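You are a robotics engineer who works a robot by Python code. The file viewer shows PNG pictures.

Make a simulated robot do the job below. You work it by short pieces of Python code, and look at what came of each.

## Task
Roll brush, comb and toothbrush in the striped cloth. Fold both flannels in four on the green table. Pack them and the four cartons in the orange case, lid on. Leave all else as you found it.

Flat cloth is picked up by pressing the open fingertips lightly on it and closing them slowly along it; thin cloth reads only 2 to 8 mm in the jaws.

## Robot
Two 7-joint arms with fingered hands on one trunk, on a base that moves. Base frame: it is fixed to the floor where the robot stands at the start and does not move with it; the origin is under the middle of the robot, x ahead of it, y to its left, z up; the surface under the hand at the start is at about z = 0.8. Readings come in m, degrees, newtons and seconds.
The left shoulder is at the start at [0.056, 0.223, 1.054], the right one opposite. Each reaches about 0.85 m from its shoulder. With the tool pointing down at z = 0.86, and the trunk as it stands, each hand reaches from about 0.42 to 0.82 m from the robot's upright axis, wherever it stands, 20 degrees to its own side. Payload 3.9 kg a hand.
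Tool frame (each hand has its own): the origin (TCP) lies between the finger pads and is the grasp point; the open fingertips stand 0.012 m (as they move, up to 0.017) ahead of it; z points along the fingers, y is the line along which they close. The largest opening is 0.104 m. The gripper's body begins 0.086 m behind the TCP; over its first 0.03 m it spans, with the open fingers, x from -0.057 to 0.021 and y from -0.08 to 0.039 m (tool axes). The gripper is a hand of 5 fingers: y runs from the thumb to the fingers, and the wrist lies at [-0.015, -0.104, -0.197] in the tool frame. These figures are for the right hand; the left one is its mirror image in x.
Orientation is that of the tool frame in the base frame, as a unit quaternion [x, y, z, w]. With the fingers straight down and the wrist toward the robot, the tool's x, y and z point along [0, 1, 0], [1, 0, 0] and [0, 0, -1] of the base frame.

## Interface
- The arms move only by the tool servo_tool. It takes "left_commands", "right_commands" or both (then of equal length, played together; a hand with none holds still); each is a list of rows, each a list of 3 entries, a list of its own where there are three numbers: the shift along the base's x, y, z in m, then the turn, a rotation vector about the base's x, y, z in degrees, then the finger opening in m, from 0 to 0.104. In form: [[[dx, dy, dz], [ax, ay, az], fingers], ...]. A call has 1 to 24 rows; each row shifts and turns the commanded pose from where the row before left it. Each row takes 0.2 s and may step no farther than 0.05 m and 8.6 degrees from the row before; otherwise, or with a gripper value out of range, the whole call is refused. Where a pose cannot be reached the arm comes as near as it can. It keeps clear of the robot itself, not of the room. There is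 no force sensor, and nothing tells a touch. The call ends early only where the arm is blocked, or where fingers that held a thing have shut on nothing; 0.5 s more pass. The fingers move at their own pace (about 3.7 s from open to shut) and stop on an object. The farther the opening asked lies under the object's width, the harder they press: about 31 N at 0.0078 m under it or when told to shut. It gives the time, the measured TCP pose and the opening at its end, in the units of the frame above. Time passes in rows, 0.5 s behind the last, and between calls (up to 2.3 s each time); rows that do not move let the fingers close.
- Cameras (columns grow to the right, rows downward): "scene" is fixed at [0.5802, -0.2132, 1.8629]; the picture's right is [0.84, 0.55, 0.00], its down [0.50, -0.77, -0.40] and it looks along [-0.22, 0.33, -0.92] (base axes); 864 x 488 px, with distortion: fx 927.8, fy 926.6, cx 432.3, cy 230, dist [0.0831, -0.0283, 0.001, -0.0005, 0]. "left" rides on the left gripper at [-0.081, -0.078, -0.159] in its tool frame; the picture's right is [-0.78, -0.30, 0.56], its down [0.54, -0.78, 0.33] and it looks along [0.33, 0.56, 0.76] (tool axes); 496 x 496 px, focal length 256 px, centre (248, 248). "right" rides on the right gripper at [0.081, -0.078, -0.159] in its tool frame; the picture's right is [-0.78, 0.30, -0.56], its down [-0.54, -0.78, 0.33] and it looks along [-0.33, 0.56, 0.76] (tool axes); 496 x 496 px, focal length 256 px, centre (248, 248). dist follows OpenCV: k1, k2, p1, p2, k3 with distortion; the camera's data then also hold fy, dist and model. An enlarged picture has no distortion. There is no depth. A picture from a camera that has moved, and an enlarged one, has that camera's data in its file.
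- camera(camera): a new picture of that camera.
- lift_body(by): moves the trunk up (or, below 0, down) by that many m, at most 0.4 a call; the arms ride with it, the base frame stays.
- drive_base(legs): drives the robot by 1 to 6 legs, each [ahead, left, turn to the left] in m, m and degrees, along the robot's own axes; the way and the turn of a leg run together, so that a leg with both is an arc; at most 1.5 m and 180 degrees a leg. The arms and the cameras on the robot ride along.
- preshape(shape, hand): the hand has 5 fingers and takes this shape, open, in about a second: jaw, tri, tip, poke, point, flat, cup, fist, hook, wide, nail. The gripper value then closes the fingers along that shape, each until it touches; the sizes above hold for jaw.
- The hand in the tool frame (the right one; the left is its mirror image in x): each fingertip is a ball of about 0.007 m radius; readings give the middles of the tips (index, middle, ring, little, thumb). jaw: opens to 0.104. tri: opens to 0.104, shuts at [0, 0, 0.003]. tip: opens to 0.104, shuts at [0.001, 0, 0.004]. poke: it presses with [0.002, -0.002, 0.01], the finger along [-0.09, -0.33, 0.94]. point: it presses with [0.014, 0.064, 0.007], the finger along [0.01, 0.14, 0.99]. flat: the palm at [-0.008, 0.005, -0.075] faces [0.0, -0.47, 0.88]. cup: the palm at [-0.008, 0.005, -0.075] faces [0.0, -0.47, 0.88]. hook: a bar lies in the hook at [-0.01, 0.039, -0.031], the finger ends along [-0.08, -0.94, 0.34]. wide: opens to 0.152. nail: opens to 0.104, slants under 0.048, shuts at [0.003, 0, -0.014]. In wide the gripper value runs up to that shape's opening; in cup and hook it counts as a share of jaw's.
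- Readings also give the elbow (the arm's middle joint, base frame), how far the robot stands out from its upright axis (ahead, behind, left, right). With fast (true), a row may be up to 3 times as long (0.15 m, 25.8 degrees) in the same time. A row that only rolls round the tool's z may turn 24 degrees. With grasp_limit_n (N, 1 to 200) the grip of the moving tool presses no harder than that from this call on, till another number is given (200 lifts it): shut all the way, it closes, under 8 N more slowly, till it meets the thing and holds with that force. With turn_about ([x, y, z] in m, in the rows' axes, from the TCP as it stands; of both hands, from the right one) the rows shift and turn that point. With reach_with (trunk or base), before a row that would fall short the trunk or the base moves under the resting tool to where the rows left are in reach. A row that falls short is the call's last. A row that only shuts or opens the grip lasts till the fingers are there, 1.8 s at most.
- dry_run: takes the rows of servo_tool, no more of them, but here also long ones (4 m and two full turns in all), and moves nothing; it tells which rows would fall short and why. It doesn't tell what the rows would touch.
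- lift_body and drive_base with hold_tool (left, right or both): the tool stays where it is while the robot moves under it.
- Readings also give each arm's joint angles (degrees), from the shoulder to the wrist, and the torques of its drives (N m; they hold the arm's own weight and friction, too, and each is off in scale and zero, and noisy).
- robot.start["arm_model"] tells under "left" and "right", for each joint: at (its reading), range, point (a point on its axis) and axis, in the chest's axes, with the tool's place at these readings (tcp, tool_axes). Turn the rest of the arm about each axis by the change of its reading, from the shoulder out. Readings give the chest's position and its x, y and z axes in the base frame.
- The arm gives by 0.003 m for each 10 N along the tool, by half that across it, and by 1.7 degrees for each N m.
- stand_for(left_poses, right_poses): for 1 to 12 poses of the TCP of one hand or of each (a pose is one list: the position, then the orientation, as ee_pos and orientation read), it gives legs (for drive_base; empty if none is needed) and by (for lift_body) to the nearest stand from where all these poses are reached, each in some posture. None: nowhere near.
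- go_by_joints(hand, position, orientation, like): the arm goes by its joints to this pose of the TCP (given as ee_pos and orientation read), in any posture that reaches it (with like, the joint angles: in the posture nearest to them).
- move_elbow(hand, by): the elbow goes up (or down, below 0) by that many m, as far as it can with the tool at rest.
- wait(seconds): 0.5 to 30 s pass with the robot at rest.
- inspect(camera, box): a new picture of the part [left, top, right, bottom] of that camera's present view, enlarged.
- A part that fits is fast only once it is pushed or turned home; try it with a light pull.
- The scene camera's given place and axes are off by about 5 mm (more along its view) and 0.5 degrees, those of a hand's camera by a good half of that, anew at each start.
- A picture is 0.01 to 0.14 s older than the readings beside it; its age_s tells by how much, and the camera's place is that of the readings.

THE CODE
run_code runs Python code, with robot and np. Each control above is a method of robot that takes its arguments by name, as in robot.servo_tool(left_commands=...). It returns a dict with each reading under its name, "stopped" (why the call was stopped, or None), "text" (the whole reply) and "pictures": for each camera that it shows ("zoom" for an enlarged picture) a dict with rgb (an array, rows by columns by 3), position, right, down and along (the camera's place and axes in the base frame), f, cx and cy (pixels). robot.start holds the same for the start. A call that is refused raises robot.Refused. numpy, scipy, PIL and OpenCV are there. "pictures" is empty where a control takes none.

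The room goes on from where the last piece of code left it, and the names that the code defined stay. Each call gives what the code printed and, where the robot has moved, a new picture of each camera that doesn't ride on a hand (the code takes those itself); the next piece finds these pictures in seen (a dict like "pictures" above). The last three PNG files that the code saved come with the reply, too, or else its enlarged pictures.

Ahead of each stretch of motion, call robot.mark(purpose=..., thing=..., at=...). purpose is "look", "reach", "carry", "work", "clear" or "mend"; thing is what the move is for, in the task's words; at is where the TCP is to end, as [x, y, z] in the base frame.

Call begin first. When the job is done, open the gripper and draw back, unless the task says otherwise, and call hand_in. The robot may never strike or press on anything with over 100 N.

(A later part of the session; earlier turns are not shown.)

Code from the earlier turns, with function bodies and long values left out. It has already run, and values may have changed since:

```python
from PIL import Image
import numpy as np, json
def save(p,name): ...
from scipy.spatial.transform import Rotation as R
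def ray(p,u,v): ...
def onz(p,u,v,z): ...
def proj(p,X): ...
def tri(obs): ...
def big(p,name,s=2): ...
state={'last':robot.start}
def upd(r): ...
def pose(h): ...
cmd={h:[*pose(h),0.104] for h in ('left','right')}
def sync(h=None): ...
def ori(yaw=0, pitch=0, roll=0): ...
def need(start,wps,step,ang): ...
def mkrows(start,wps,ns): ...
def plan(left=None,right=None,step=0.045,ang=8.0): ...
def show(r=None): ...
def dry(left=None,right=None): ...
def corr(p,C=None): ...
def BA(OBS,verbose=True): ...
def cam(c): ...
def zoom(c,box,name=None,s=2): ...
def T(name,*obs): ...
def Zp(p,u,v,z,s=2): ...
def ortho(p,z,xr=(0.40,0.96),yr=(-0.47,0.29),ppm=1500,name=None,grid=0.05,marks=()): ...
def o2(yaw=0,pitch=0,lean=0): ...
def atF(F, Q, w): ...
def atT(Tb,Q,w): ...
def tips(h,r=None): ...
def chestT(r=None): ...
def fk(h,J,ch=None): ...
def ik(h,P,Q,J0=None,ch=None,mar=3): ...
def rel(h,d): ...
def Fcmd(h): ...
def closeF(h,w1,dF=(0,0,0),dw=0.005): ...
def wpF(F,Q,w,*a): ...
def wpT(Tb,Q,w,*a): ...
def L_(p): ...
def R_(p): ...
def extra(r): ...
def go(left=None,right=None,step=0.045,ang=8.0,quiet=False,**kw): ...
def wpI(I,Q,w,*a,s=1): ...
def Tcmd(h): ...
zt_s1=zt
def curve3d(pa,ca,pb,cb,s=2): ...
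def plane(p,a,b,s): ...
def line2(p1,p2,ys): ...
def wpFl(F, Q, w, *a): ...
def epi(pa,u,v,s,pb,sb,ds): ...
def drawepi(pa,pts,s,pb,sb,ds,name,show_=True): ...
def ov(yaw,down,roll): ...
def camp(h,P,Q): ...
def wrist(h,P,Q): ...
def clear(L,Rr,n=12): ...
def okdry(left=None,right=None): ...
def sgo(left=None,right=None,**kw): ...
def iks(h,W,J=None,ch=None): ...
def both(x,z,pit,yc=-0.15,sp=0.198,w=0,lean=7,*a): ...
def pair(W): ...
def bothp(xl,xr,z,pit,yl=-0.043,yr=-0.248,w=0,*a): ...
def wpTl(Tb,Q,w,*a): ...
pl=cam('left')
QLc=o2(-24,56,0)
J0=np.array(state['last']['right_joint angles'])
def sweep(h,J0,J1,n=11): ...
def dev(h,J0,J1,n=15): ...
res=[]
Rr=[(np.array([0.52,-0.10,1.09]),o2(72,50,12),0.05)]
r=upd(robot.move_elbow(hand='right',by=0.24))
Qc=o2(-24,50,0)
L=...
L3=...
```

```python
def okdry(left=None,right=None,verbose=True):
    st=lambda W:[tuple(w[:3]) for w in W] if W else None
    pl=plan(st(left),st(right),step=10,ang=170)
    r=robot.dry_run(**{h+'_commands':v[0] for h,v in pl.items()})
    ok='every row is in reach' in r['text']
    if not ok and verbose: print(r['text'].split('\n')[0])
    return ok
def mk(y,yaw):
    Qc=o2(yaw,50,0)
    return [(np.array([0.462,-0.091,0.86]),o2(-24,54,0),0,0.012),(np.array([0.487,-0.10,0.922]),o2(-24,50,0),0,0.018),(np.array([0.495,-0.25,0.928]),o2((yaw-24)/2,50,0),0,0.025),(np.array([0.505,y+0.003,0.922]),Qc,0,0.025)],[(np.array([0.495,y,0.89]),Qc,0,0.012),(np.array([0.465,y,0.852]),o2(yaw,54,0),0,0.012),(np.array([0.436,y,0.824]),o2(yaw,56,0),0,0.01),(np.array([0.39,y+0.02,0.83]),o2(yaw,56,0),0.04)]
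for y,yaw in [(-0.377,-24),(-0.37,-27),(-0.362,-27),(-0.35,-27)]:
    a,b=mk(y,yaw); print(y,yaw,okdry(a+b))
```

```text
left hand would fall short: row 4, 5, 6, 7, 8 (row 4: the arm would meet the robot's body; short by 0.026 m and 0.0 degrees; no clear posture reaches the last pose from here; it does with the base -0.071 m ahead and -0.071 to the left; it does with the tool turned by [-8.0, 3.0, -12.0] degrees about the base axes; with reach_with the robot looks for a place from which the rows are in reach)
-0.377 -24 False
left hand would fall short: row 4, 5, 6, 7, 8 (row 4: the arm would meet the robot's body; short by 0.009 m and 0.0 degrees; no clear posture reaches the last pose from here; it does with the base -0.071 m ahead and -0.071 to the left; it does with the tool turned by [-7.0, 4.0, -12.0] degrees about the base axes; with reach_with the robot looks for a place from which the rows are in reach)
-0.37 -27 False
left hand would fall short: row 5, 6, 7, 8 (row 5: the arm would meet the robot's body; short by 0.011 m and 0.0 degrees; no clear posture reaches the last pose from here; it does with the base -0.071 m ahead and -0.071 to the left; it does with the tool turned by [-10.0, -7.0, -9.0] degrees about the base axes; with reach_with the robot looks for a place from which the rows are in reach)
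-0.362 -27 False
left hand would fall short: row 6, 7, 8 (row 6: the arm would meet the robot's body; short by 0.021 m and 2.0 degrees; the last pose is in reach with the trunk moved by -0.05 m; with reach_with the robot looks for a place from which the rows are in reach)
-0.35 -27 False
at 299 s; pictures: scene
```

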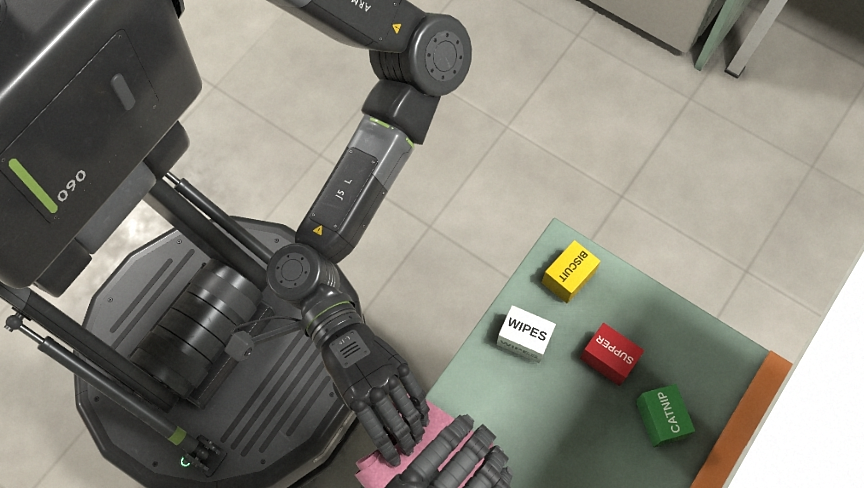

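```python
def chest_at(x,y,hd,dz=0):
    c,C=chestT(); b=np.array(state['last']['robot x, y, heading']); Rz=R.from_euler('z',hd-b[2],degrees=True).as_matrix()
    return Rz@(c-[b[0],b[1],0])+[x,y,dz],Rz@C
ch=chest_at(0.0118,-0.0417,-11)
a,b=mk(-0.377,-24); iks('left',a[2:]+b,ch=ch)
print('teal'); iks('left',[([0.77,0.16,1.235],o2(-20,45,-5)),([0.58,0.02,1.225],ov(5,32,62)),([0.622,-0.047,0.886],o2(-10,-10,-7)),([0.42,-0.05,1.03],o2(-10,2,-7)),([0.44,-0.034,0.82],o2(-10,46,-7)),([0.40,-0.04,0.84],o2(-10,46,-7))],J=[92,31,-67,90,27,-55,58],ch=ch)
iks('right',[([0.54,-0.02,1.02],ov(55,5,82)),([0.42,-0.25,1.03],o2(6,2,7)),([0.618,-0.249,0.886],o2(6,-10,7)),([0.431,-0.239,0.82],o2(6,46,7))],J=[97,56,-113,106,29,12,128],ch=ch)
iks('right',[([0.47,-0.23,0.83],o2(80,32,10)),([0.48,-0.135,0.892],o2(87,-14,4)),([0.482,-0.05,0.826],o2(90,-48,0)),([0.482,0.0,0.84],o2(90,-48,0))],J=[37,42,-35,73,-60,76,102],ch=ch)
```

```text
left [ 0.495 -0.25   0.928] [ 53.   8. -83. 101. -34. -75.  82.] 0.0 0.0 elb [0.33 0.15 0.95] wr [ 0.3  -0.15  0.97]
left [ 0.505 -0.374  0.922] [ 56. -14. -83.  70. -35. -68.  87.] 0.0 0.0 elb [0.31 0.03 0.97] wr [ 0.31 -0.27  0.97]
left [ 0.495 -0.377  0.89 ] [ 53. -15. -86.  67. -38. -68.  92.] 0.0 0.0 elb [0.3  0.03 0.96] wr [ 0.3  -0.27  0.94]
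left [ 0.465 -0.377  0.852] [ 49. -16. -92.  62. -47. -70. 100.] 0.0 0.0 elb [0.27 0.02 0.95] wr [ 0.27 -0.27  0.88]
left [ 0.436 -0.377  0.824] [ 45. -18. -96.  59. -52. -73. 105.] 0.0 0.0 elb [0.25 0.02 0.93] wr [ 0.24 -0.27  0.85]
left [ 0.39  -0.357  0.83 ] [ 42. -14. -98.  70. -54. -80. 100.] 0.0 0.0 elb [0.25 0.04 0.92] wr [ 0.19 -0.25  0.85]
teal
left [0.77  0.16  1.235] [ 88.  51. -54.  73.  70. -38.   9.] 0.0 0.0 elb [0.34 0.37 1.15] wr [0.58 0.26 1.3 ]
left [0.58  0.02  1.225] [ 94.  52. -63. 121.  41. -64.   8.] 0.0 0.0 elb [0.34 0.37 1.17] wr [0.39 0.1  1.3 ]
left [ 0.622 -0.047  0.886] [ 71.  26. -65.  77.  51. -76.  50.] 0.0 0.0 elb [0.38 0.24 1.05] wr [0.56 0.   1.1 ]
left [ 0.42 -0.05  1.03] [  76.   31.  -60.  131.   51. -108.   83.] 0.0 0.0 elb [0.38 0.27 1.09] wr [0.32 0.01 1.22]
left [ 0.44  -0.034  0.82 ] [  54.   37. -111.  120.  -44.  -91.  113.] 0.0 0.0 elb [0.32 0.31 0.99] wr [0.24 0.04 0.88]
left [ 0.4  -0.04  0.84] [  52.   35. -112.  127.  -47.  -98.  107.] 0.0 0.0 elb [0.31 0.31 0.97] wr [0.2  0.04 0.9 ]
right [ 0.54 -0.02  1.02] [ 62.  20. -84. 107. -28. -55. 167.] 0.0 0.0 elb [ 0.24 -0.41  1.  ] wr [ 0.34 -0.13  1.01]
right [ 0.42 -0.25  1.03] [ 89.  53. -73. 125.  67. -75.  58.] 0.0 0.0 elb [ 0.16 -0.55  1.15] wr [ 0.31 -0.3   1.22]
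right [ 0.618 -0.249  0.886] [ 80.  21. -78.  60.  71. -63.  26.] 0.0 0.0 elb [ 0.28 -0.42  1.1 ] wr [ 0.55 -0.29  1.1 ]
right [ 0.431 -0.239  0.82 ] [ 37.  53. -83. 117. -56. -47. 113.] 0.0 0.0 elb [ 0.06 -0.53  0.99] wr [ 0.22 -0.3   0.88]
right [ 0.47 -0.23  0.83] [ 48.  28. -42.  61. -64.  82. 100.] 0.0 0.0 elb [ 0.18 -0.44  0.96] wr [ 0.49 -0.43  0.94]
right [ 0.48  -0.135  0.892] [ 70.  13. -63.  76. -99.  89. 140.] 0.0 0.0 elb [ 0.28 -0.38  1.04] wr [ 0.51 -0.19  1.11]
right [ 0.482 -0.05   0.826] [  74.  -18.  -84.   46. -117.   95.  143.] 0.0 0.0 elb [ 0.3  -0.2   1.06] wr [0.5  0.03 1.04]
right [0.482 0.    0.84 ] [  79.  -20.  -90.   48. -109.   90.  148.] 11.1 4.8 elb [ 0.3  -0.19  1.09] wr [0.48 0.05 1.06]
at 299 s; pictures: none, as the robot has not moved
```

```python
robot.mark(purpose='carry',thing='pink flannel',at=[0.436,-0.375,0.824])
a,b=mk(-0.375,-25)
sgo(left=a[:2]+[(np.array([0.50,-0.16,0.928]),o2(-20,50,0),0,0.025)],quiet=True)
pl=cam('left'); big(pl,'l.png')
r=upd(robot.drive_base(legs=[[0,0,-10]])); sync(); cmd['left'][2]=0; show(r); print(extra(r))
print(okdry(a[3:]+b))
pl=cam('left'); big(pl,'l2.png')
```

```text
left [ 0.4714 -0.2425  0.9278] err mm [0. 0. 0.] deg [0. 0. 0.] w 0.0006 J [53.7, 12.0, -86.1, 106.4, -32.8, -71.7, 83.2] elb [0.331, 0.18, 0.959]
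right [ 0.5033 -0.1863  1.0886] err mm [0. 0. 0.] deg [0. 0. 0.] w 0.0505 J [98.3, 48.4, -103.7, 89.4, 11.0, 42.0, 86.1] elb [0.184, -0.532, 1.18]
t 303.8 base [0.0113, -0.0431, -9.8] chest [-0.0027, -0.0383, 1.1635]
[]
left hand would fall short: row 4 (row 4: the arm would meet the robot's body; short by 0.01 m and 0.0 degrees; another posture of the arm reaches the last pose; with reach_with the robot looks for a place from which the rows are in reach)
False
at 304 s; pictures: scene, l.png, l2.png
```

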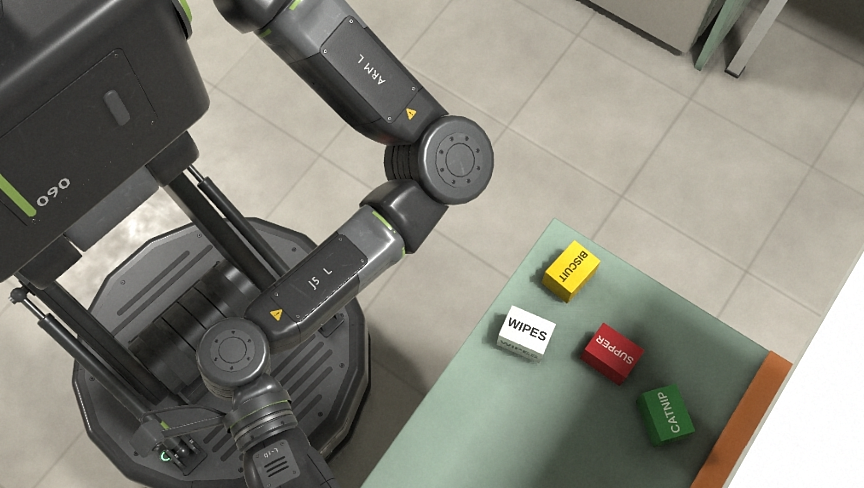

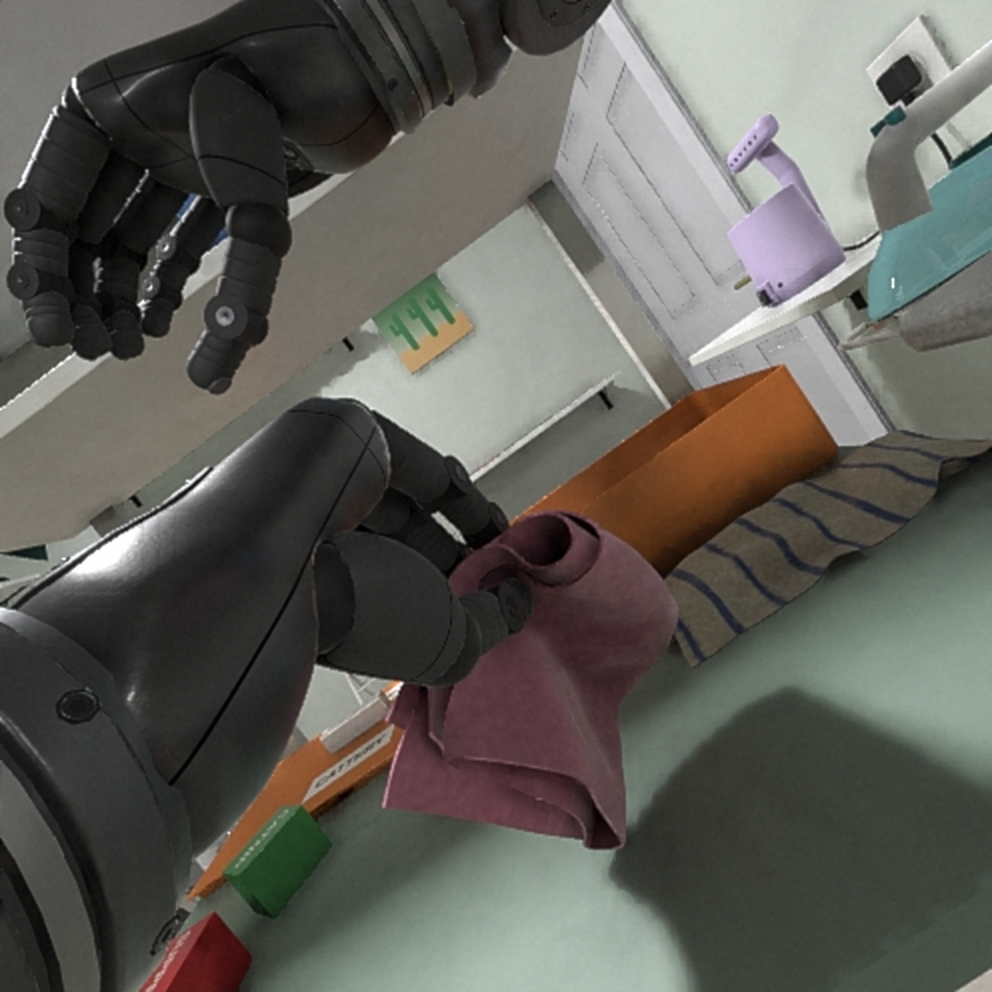

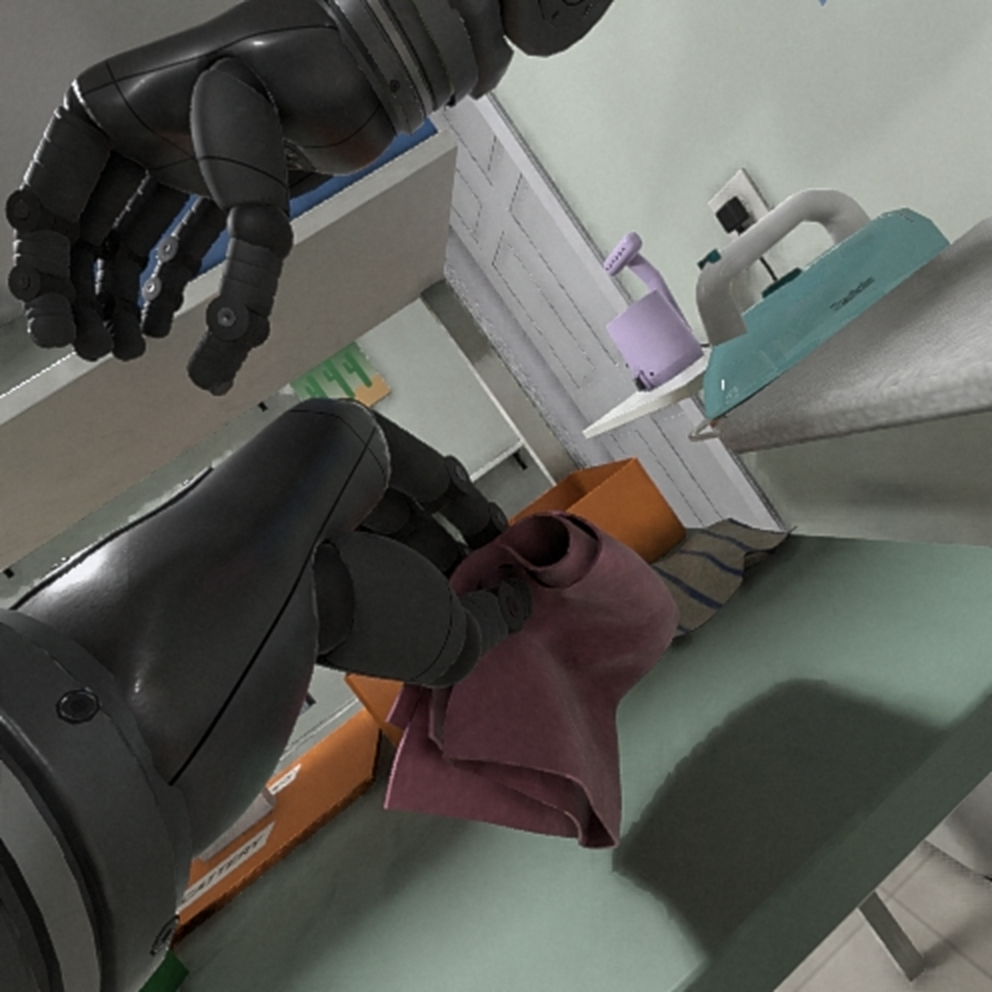

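```python
def mk2(y,yaw,pit=56):
    return [(np.array([0.505,y+0.05,0.924]),o2(yaw,50,0),0,0.022),(np.array([0.497,y+0.035,0.893]),o2(yaw,50,0),0,0.011),(np.array([0.468,y+0.014,0.855]),o2(yaw,53,0),0,0.011),(np.array([0.438,y,0.825]),o2(yaw,pit,0),0,0.01)]
for y,yaw,pit in [(-0.375,-28,56),(-0.37,-27,56),(-0.365,-27,56),(-0.37,-27,48)]:
    W=mk2(y,yaw,pit); print(y,yaw,pit,okdry(W+[(np.array([0.40,y+0.022,0.835]),o2(yaw,pit,0),0.04)]))
```

```text
-0.375 -28 56 True
-0.37 -27 56 True
-0.365 -27 56 True
-0.37 -27 48 True
at 304 s; pictures: scene
```

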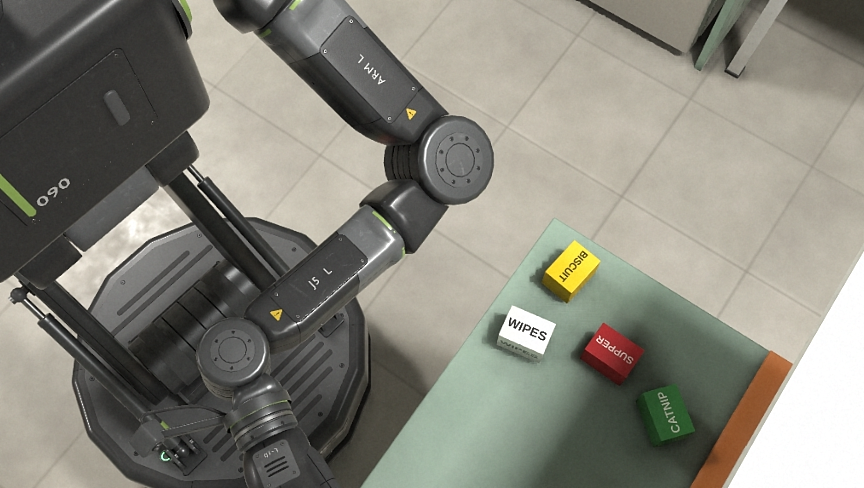

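```python
W=mk2(-0.375,-28,56)
clear(W,None)
sgo(left=W)
print(np.round(tips('left'),4))
pl=cam('left'); big(pl,'l.png'); pr=cam('right'); big(pr,'r.png')
```

```text
least gap (np.float64(0.066), 'palm', 'thenar', 1.0) largest TCP distance 0.331
left [ 0.4369 -0.3755  0.8252] err mm [-1.1 -0.5  0.2] deg [ 0.1 -0.3 -0.1] w 0.0006 J [42.8, -15.1, -92.6, 62.1, -57.0, -66.6, 103.7] elb [0.252, 0.038, 0.924]
right [ 0.5024 -0.1874  1.0888] err mm [-0.9 -1.1  0.2] deg [-0.  -0.1 -0.2] w 0.0505 J [98.3, 48.4, -103.7, 89.4, 11.0, 41.9, 86.1] elb [0.184, -0.532, 1.18]
t 308.4 base [0.0113, -0.0431, -9.8] chest [-0.0037, -0.0399, 1.1636]
[[ 0.4416 -0.385   0.8328]
 [ 0.4469 -0.3675  0.8249]
 [ 0.4496 -0.3513  0.8261]
 [ 0.4501 -0.3341  0.8341]
 [ 0.4351 -0.3765  0.819 ]]
at 308 s; pictures: scene, l.png, r.png
```

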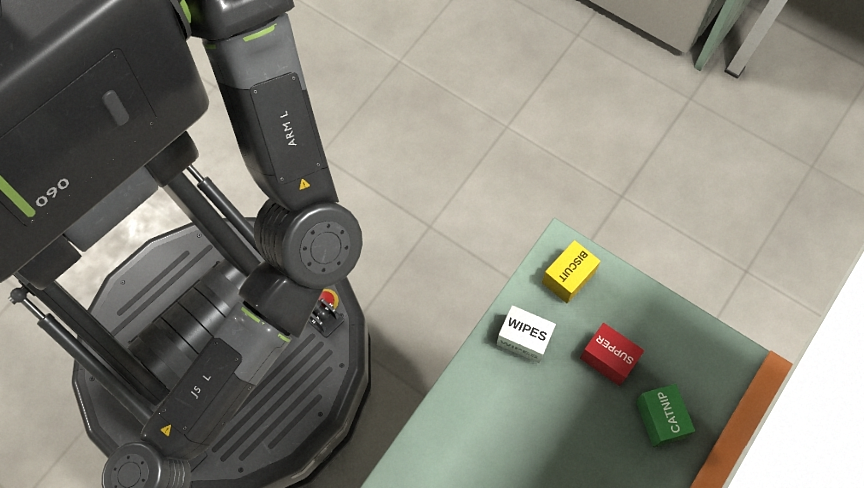

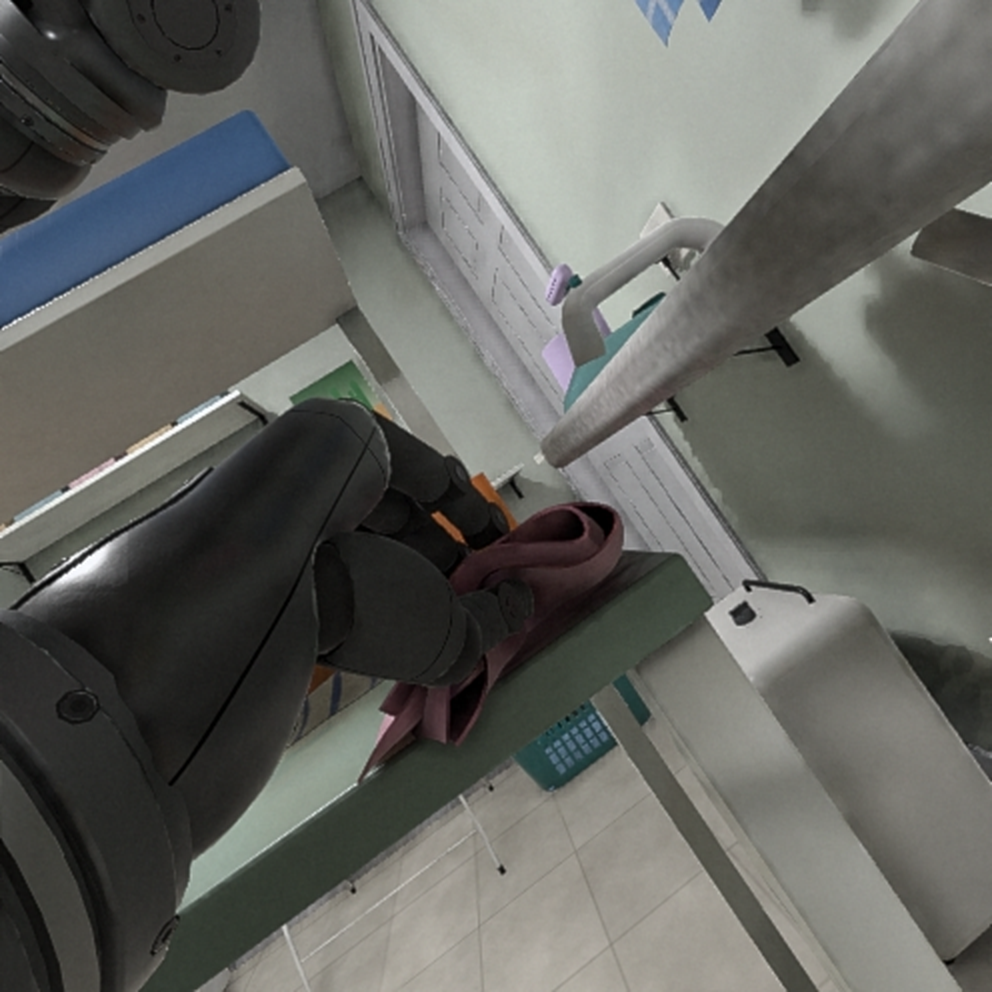

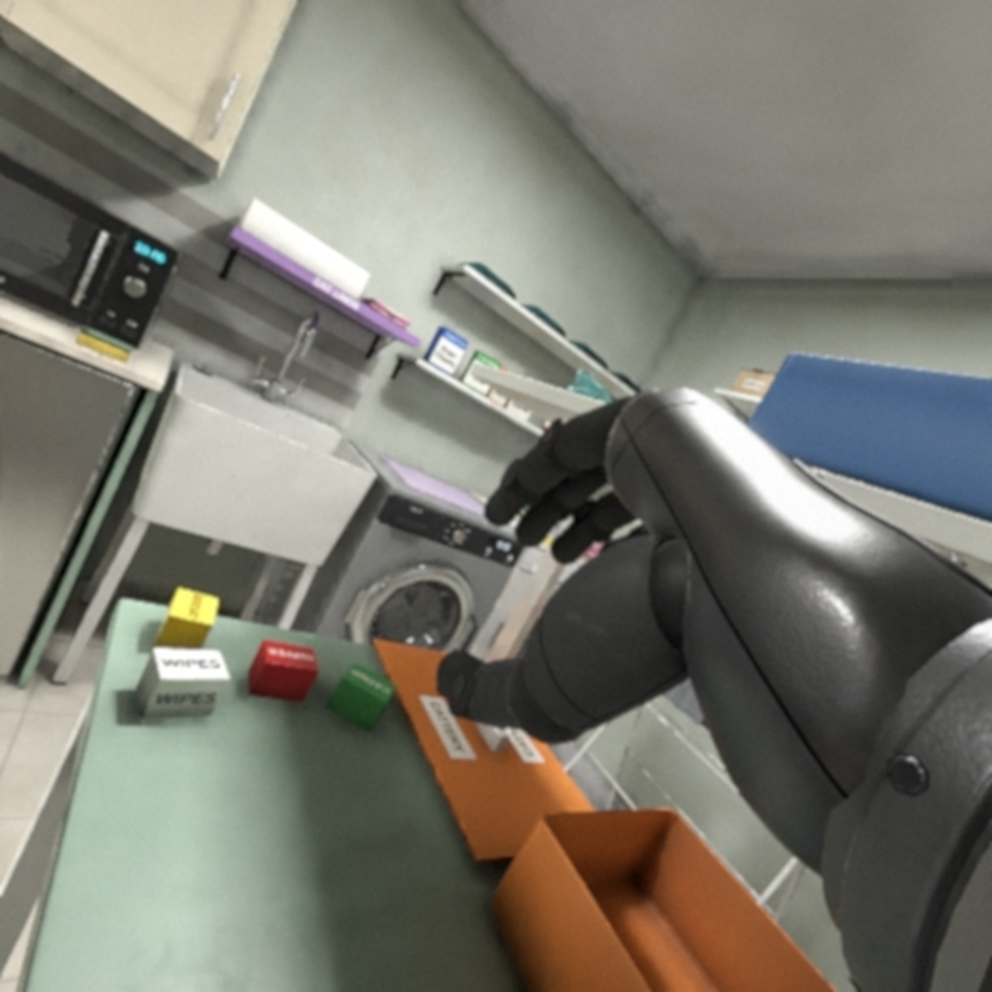

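```python
Q=cmd['left'][1]; T0=tips('left')[4]
robot.mark(purpose='clear',thing='pink flannel',at=[0.41,-0.30,0.93])
L=[wpT(T0+[-0.002,0.001,-0.007],Q,0.02),wpT(T0+[-0.008,0.004,-0.009],Q,0.034),wpT(T0+[-0.022,0.012,-0.014],Q,0.044,0.008),wpT(T0+[-0.048,0.026,-0.022],Q,0.05,0.012),wpT(T0+[-0.055,0.04,0.02],o2(-28,48,0),0.05,0.025),(np.array([0.425,-0.30,0.92]),o2(-28,30,0),0.05,0.03)]
clear(L,None)
sgo(left=L)
pl=cam('left'); big(pl,'l.png'); ortho(pl,0.81,(0.38,0.62),(-0.48,-0.22),3000,'o.png',0.02)
```

```text
least gap (np.float64(0.079), 'palm', 'thenar', 6.0) largest TCP distance 0.331
left [ 0.4235 -0.3007  0.9206] err mm [-1.5 -0.7  0.6] deg [ 0.2  0.2 -0.4] w 0.05 J [58.9, -3.0, -83.0, 100.3, -7.5, -85.3, 73.5] elb [0.335, 0.092, 0.983]
right [ 0.5028 -0.187   1.0887] err mm [-0.5 -0.7  0.1] deg [-0.  -0.1 -0.2] w 0.0505 J [98.3, 48.4, -103.7, 89.4, 11.0, 41.9, 86.1] elb [0.184, -0.532, 1.18]
t 311.2 base [0.0113, -0.0431, -9.8] chest [-0.0031, -0.0393, 1.1635]
at 311 s; pictures: scene, l.png, o.png
```

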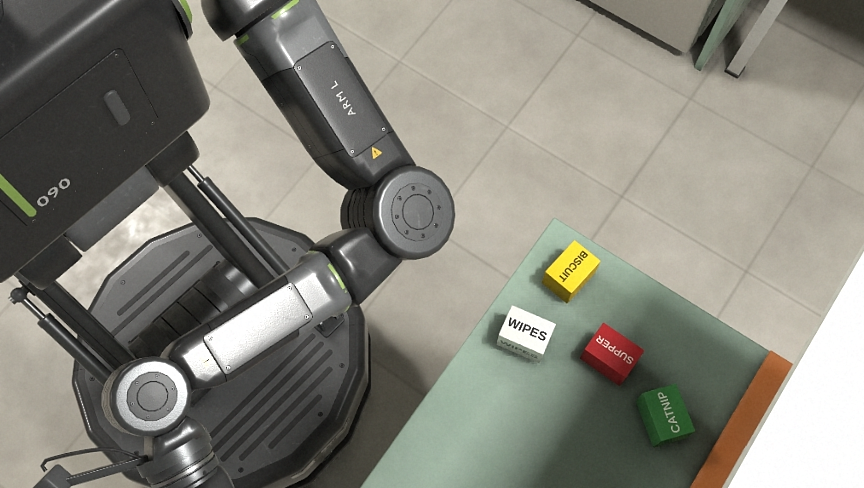

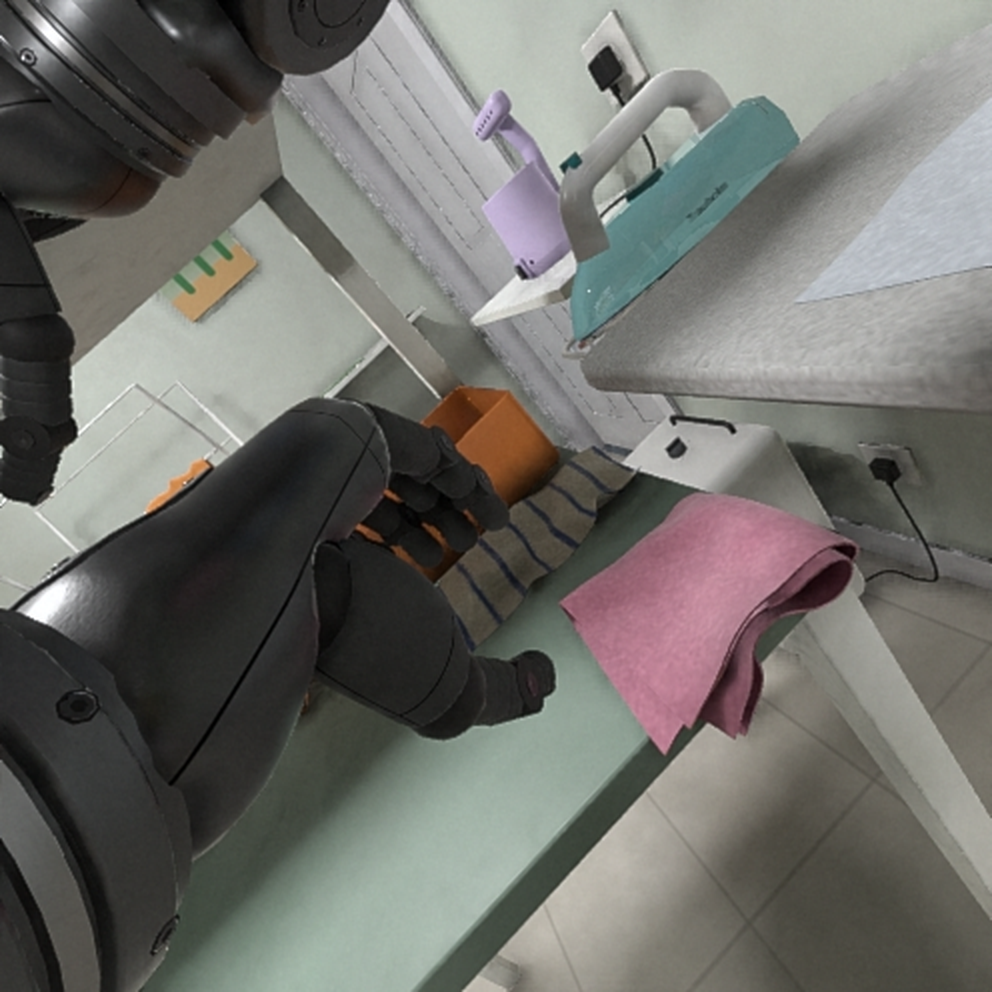

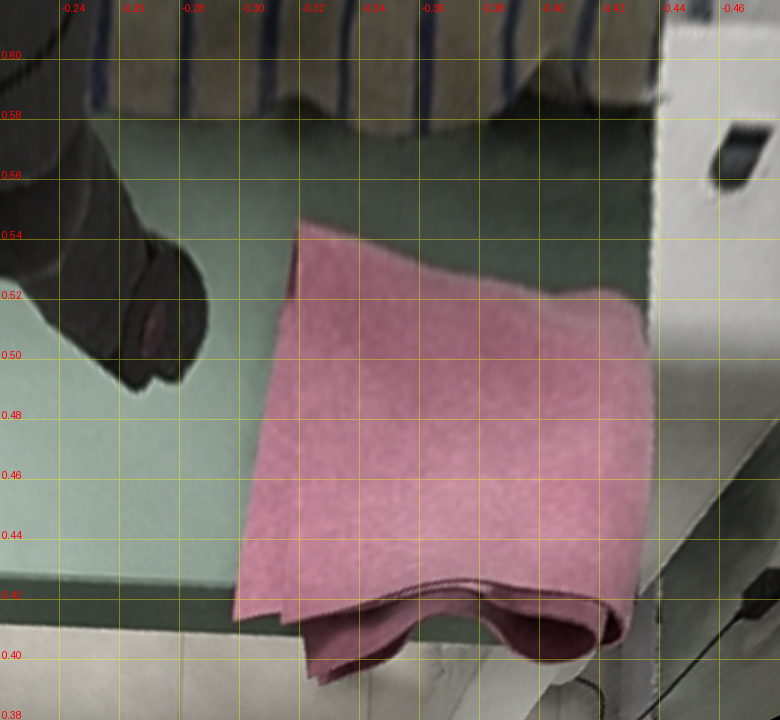

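```python
L=[(np.array([0.48,-0.02,0.935]),o2(-22,32,-3),0.05),(np.array([0.55,0.15,1.10]),o2(-16,40,-5),0.05),(np.array([0.615,0.245,1.30]),o2(-12,42,-5),0.05)]
clear(L,None)
robot.mark(purpose='reach',thing='teal flannel',at=[0.615,0.245,1.30])
sgo(left=L)
pl=cam('left'); big(pl,'l.png'); print(pl['position'])
```

```text
least gap (np.float64(0.079), 'palm', 'thenar', 0.09) largest TCP distance 0.493
left [0.615  0.2445 1.2988] err mm [ 0.  -0.5 -1.2] deg [ 0.2  0.1 -0.1] w 0.05 J [93.5, 72.6, -49.2, 101.8, 68.5, -57.2, 27.9] elb [0.237, 0.46, 1.177]
right [ 0.5033 -0.1851  1.0889] err mm [0.  1.2 0.3] deg [-0.1 -0.  -0.2] w 0.0505 J [98.2, 48.4, -103.7, 89.2, 11.1, 42.1, 86.1] elb [0.184, -0.532, 1.18]
t 316.1 base [0.0112, -0.0431, -9.8] chest [-0.0031, -0.0365, 1.1638]
[0.4356 0.2137 1.3704]
at 316 s; pictures: scene, l.png
```

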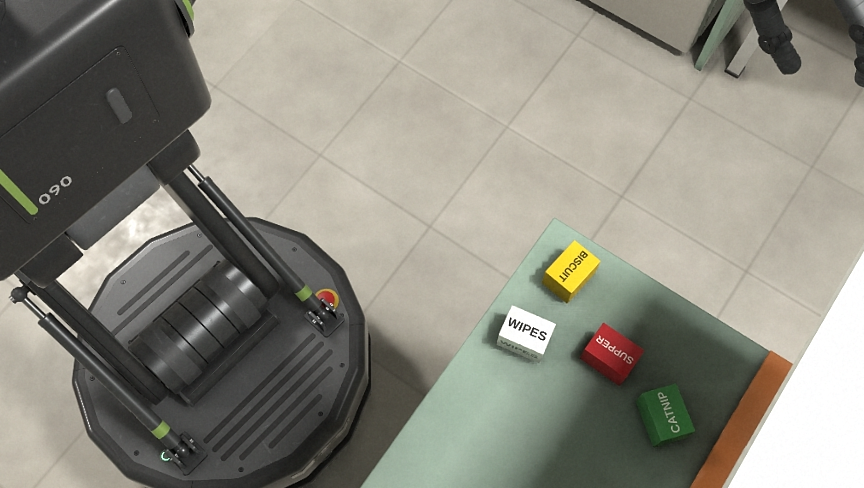

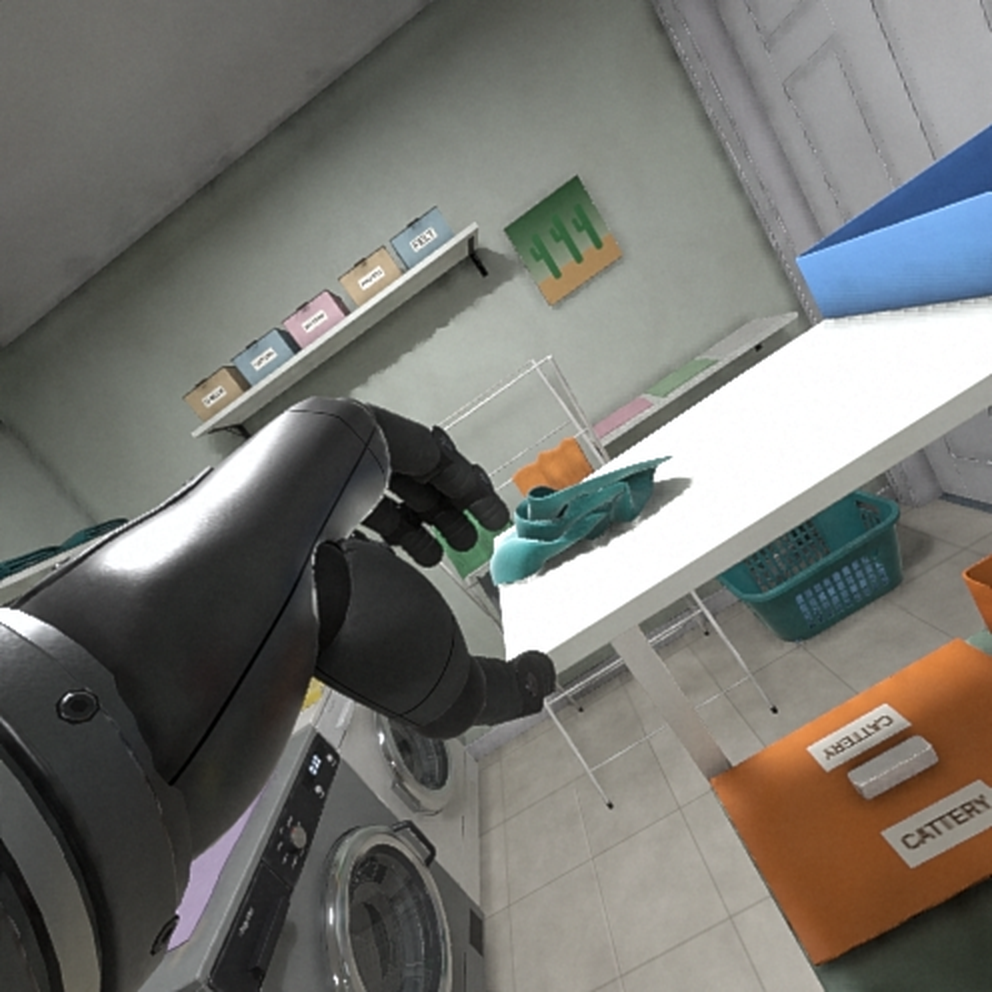

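```python
zl=zoom('left',[238,205,343,310],'l.png'); zl_t1=zl
im=np.clip((zl['rgb'].astype(float)/255)**0.6*255,0,255).astype(np.uint8); Image.fromarray(im).resize((992,992),Image.LANCZOS).save('l.png')
im=np.clip((zt_s1['rgb'].astype(float)/255)**0.6*255,0,255).astype(np.uint8); Image.fromarray(im).resize((992,992),Image.LANCZOS).save('t.png')
print(zt_s1['position'])
```

```text
[ 0.3986 -0.0984  1.2967]
at 316 s; pictures: l.png, t.png
```

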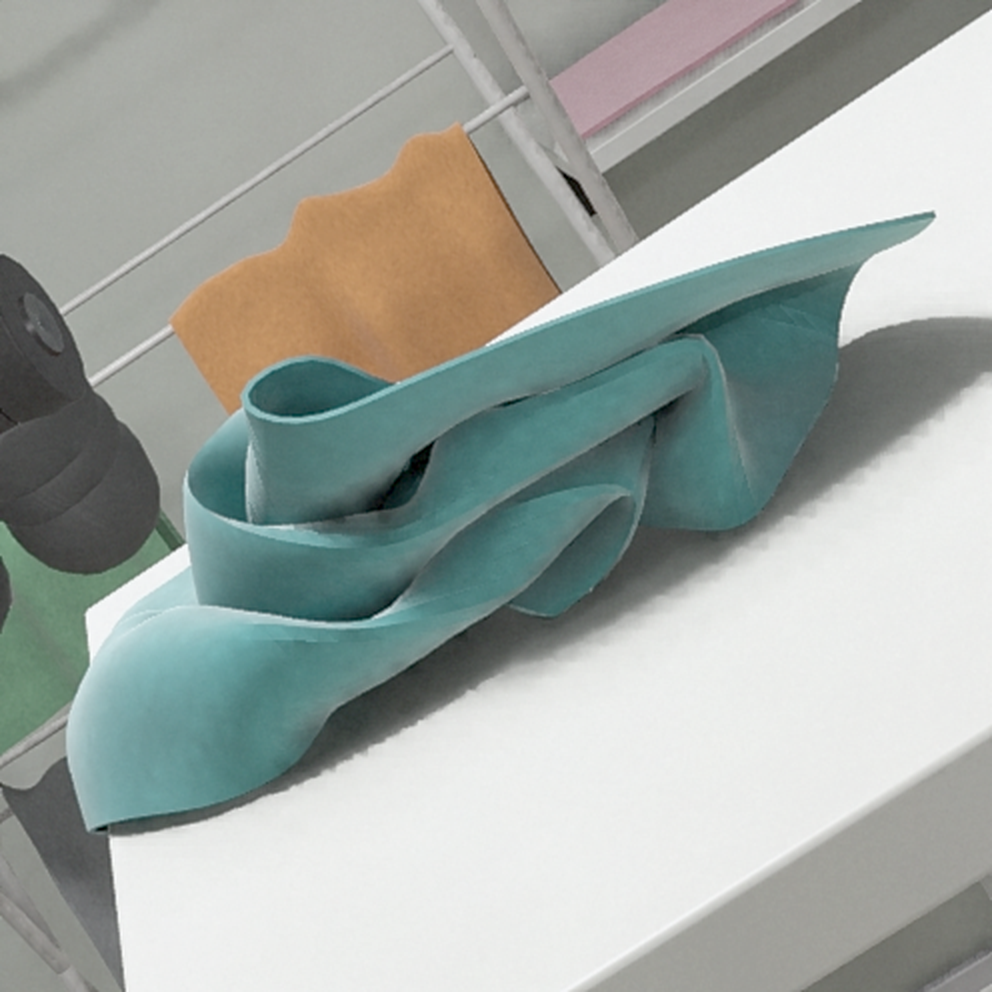

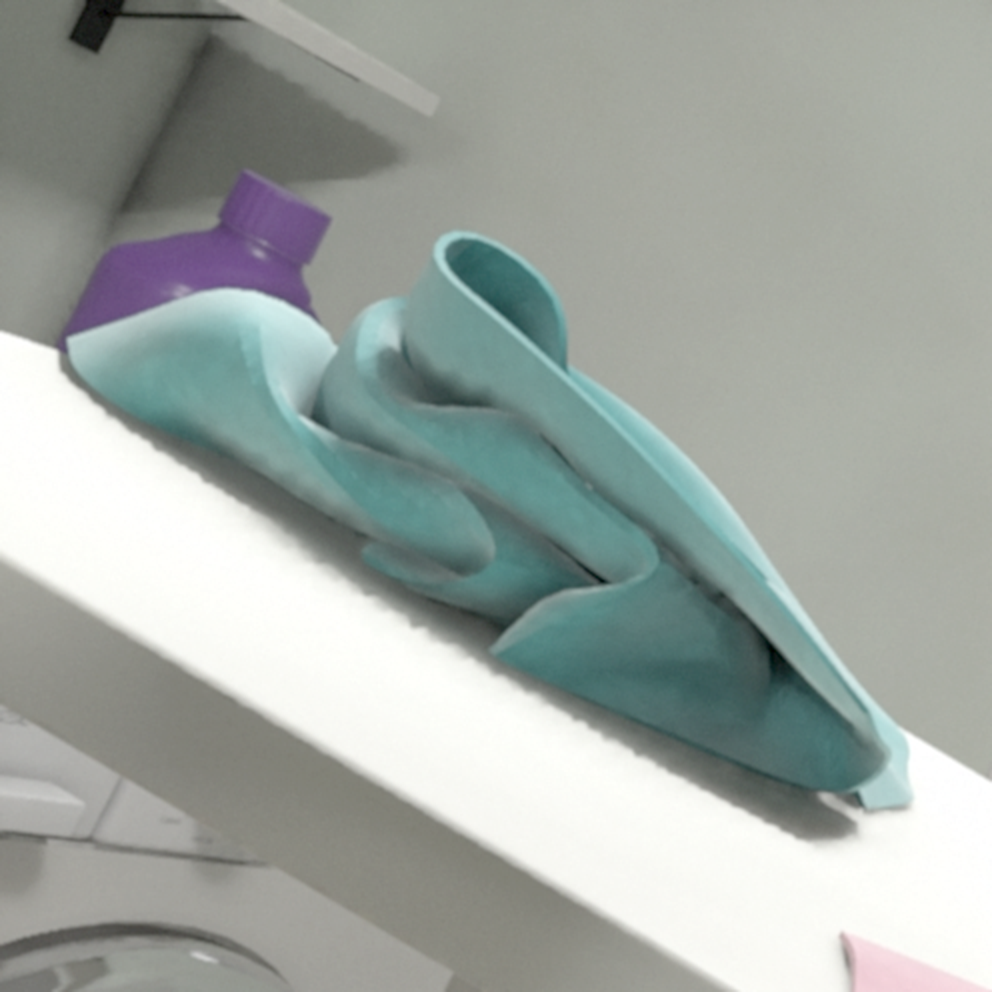

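```python
zt=zt_s1
K1=T('tip',(zl,934,213,2),(zt,888,757,2))
K2=T('left corner',(zl,91,831,2),(zt,68,338,2))
T('loop',(zl,245,398,2),(zt,437,250,2))
T('front fold',(zl,745,525,2),(zt,493,654,2))
drawepi(zl,[(934,213),(865,262),(838,360),(91,831),(745,525),(650,285)],2,zt,2,np.arange(0.34,0.50,0.02),'e.png')
for uv in [(125,990),(108,830),(87,610),(590,990),(990,728),(990,10),(600,270)]: print(uv,Zp(zl,*uv,1.211))
```

```text
tip [0.8185 0.1086 1.2295] [[2.9, 7.3], [5.8, -4.6]]
left corner [0.8464 0.2873 1.2132] [[0.9, 3.0], [2.9, -1.4]]
loop [0.8248 0.2197 1.2667] [[4.3, 11.3], [9.4, -7.0]]
front fold [0.8001 0.1643 1.212 ] [[1.1, 2.8], [2.5, -1.5]]
red [(np.float64(0.34), [0.744, 0.129, 1.259]), (np.float64(0.38), [0.78, 0.119, 1.246]), (np.float64(0.42), [0.817, 0.109, 1.233]), (np.float64(0.46), [0.853, 0.099, 1.22])]
yellow [(np.float64(0.34), [0.746, 0.139, 1.258]), (np.float64(0.38), [0.783, 0.13, 1.245]), (np.float64(0.42), [0.819, 0.122, 1.231]), (np.float64(0.46), [0.856, 0.113, 1.218])]
cyan [(np.float64(0.34), [0.745, 0.149, 1.249]), (np.float64(0.38), [0.782, 0.142, 1.235]), (np.float64(0.42), [0.818, 0.134, 1.22]), (np.float64(0.46), [0.855, 0.127, 1.206])]
blue [(np.float64(0.34), [0.748, 0.269, 1.252]), (np.float64(0.38), [0.785, 0.276, 1.238]), (np.float64(0.42), [0.822, 0.283, 1.224]), (np.float64(0.46), [0.858, 0.289, 1.21])]
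lime [(np.float64(0.34), [0.744, 0.172, 1.237]), (np.float64(0.38), [0.78, 0.167, 1.222]), (np.float64(0.42), [0.817, 0.162, 1.206]), (np.float64(0.46), [0.853, 0.157, 1.19])]
magenta [(np.float64(0.34), [0.755, 0.164, 1.27]), (np.float64(0.38), [0.793, 0.158, 1.258]), (np.float64(0.42), [0.83, 0.152, 1.246]), (np.float64(0.46), [0.868, 0.146, 1.234])]
(125, 990) [0.7884 0.2876 1.211 ]
(108, 830) [0.8506 0.2851 1.211 ]
(87, 610) [0.9755 0.2793 1.211 ]
(590, 990) [0.7112 0.2241 1.211 ]
(990, 728) [0.711  0.1644 1.211 ]
(990, 10) [0.9657 0.0342 1.211 ]
(600, 270) [0.9692 0.1375 1.211 ]
at 316 s; pictures: e.png
```

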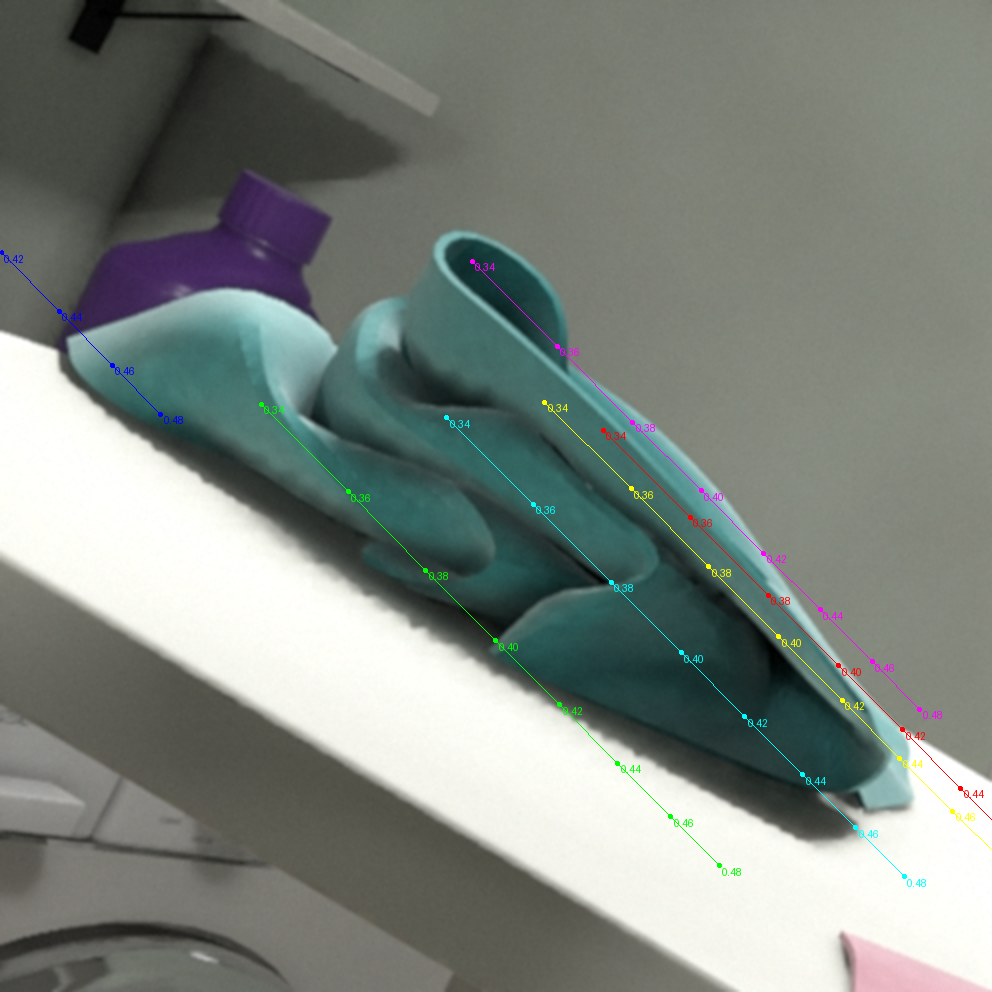

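```python
Qt=o2(38,47,0)
L=[(np.array([0.69,0.13,1.285]),o2(15,45,-2),0.045),wpT([0.765,0.083,1.232],Qt,0.042,0.025)]
clear(L,None); iks('left',L+[wpT([0.825,0.13,1.22],Qt,0.04)]); print(okdry(L+[wpT([0.83,0.134,1.22],Qt,0.04)]))
sgo(left=L)
print(np.round(tips('left'),4))
pl=cam('left'); big(pl,'l0.png'); zl=zoom('left',[185,190,345,350],'l.png')
```

```text
least gap (np.float64(0.206), 'wrist', 'lit', 2.0) largest TCP distance 0.485
left [0.69  0.13  1.285] [ 99.  41. -64.  95.  20. -86.  61.] 0.0 0.0 elb [0.36 0.33 1.2 ] wr [0.48 0.1  1.35]
left [0.778 0.093 1.255] [102.  13. -75.  52.   3. -89.  71.] 0.0 0.0 elb [0.4  0.18 1.22] wr [ 0.6  -0.03  1.31]
left [0.838 0.14  1.242] [102.   8. -76.  28.   3. -70.  71.] 0.0 0.0 elb [0.39 0.15 1.22] wr [0.66 0.02 1.3 ]
True
left [0.7775 0.0927 1.2539] err mm [-0.8 -0.7 -0.6] deg [-0.  -0.1  0.2] w 0.0422 J [101.9, 13.8, -74.6, 53.4, 2.7, -90.4, 70.8] elb [0.398, 0.179, 1.215]
right [ 0.5028 -0.1864  1.0889] err mm [-0.5 -0.1  0.3] deg [-0.  -0.1 -0.2] w 0.0505 J [99.0, 48.8, -103.7, 89.9, 10.9, 41.8, 86.6] elb [0.183, -0.534, 1.178]
t 319.1 base [0.0112, -0.0431, -9.8] chest [-0.0012, -0.0383, 1.16]
[[0.7987 0.1016 1.2714]
 [0.7884 0.115  1.2715]
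 [0.7766 0.1255 1.2749]
 [0.7606 0.1341 1.2844]
 [0.7638 0.0816 1.2302]]
at 319 s; pictures: scene, l0.png, l.png
```

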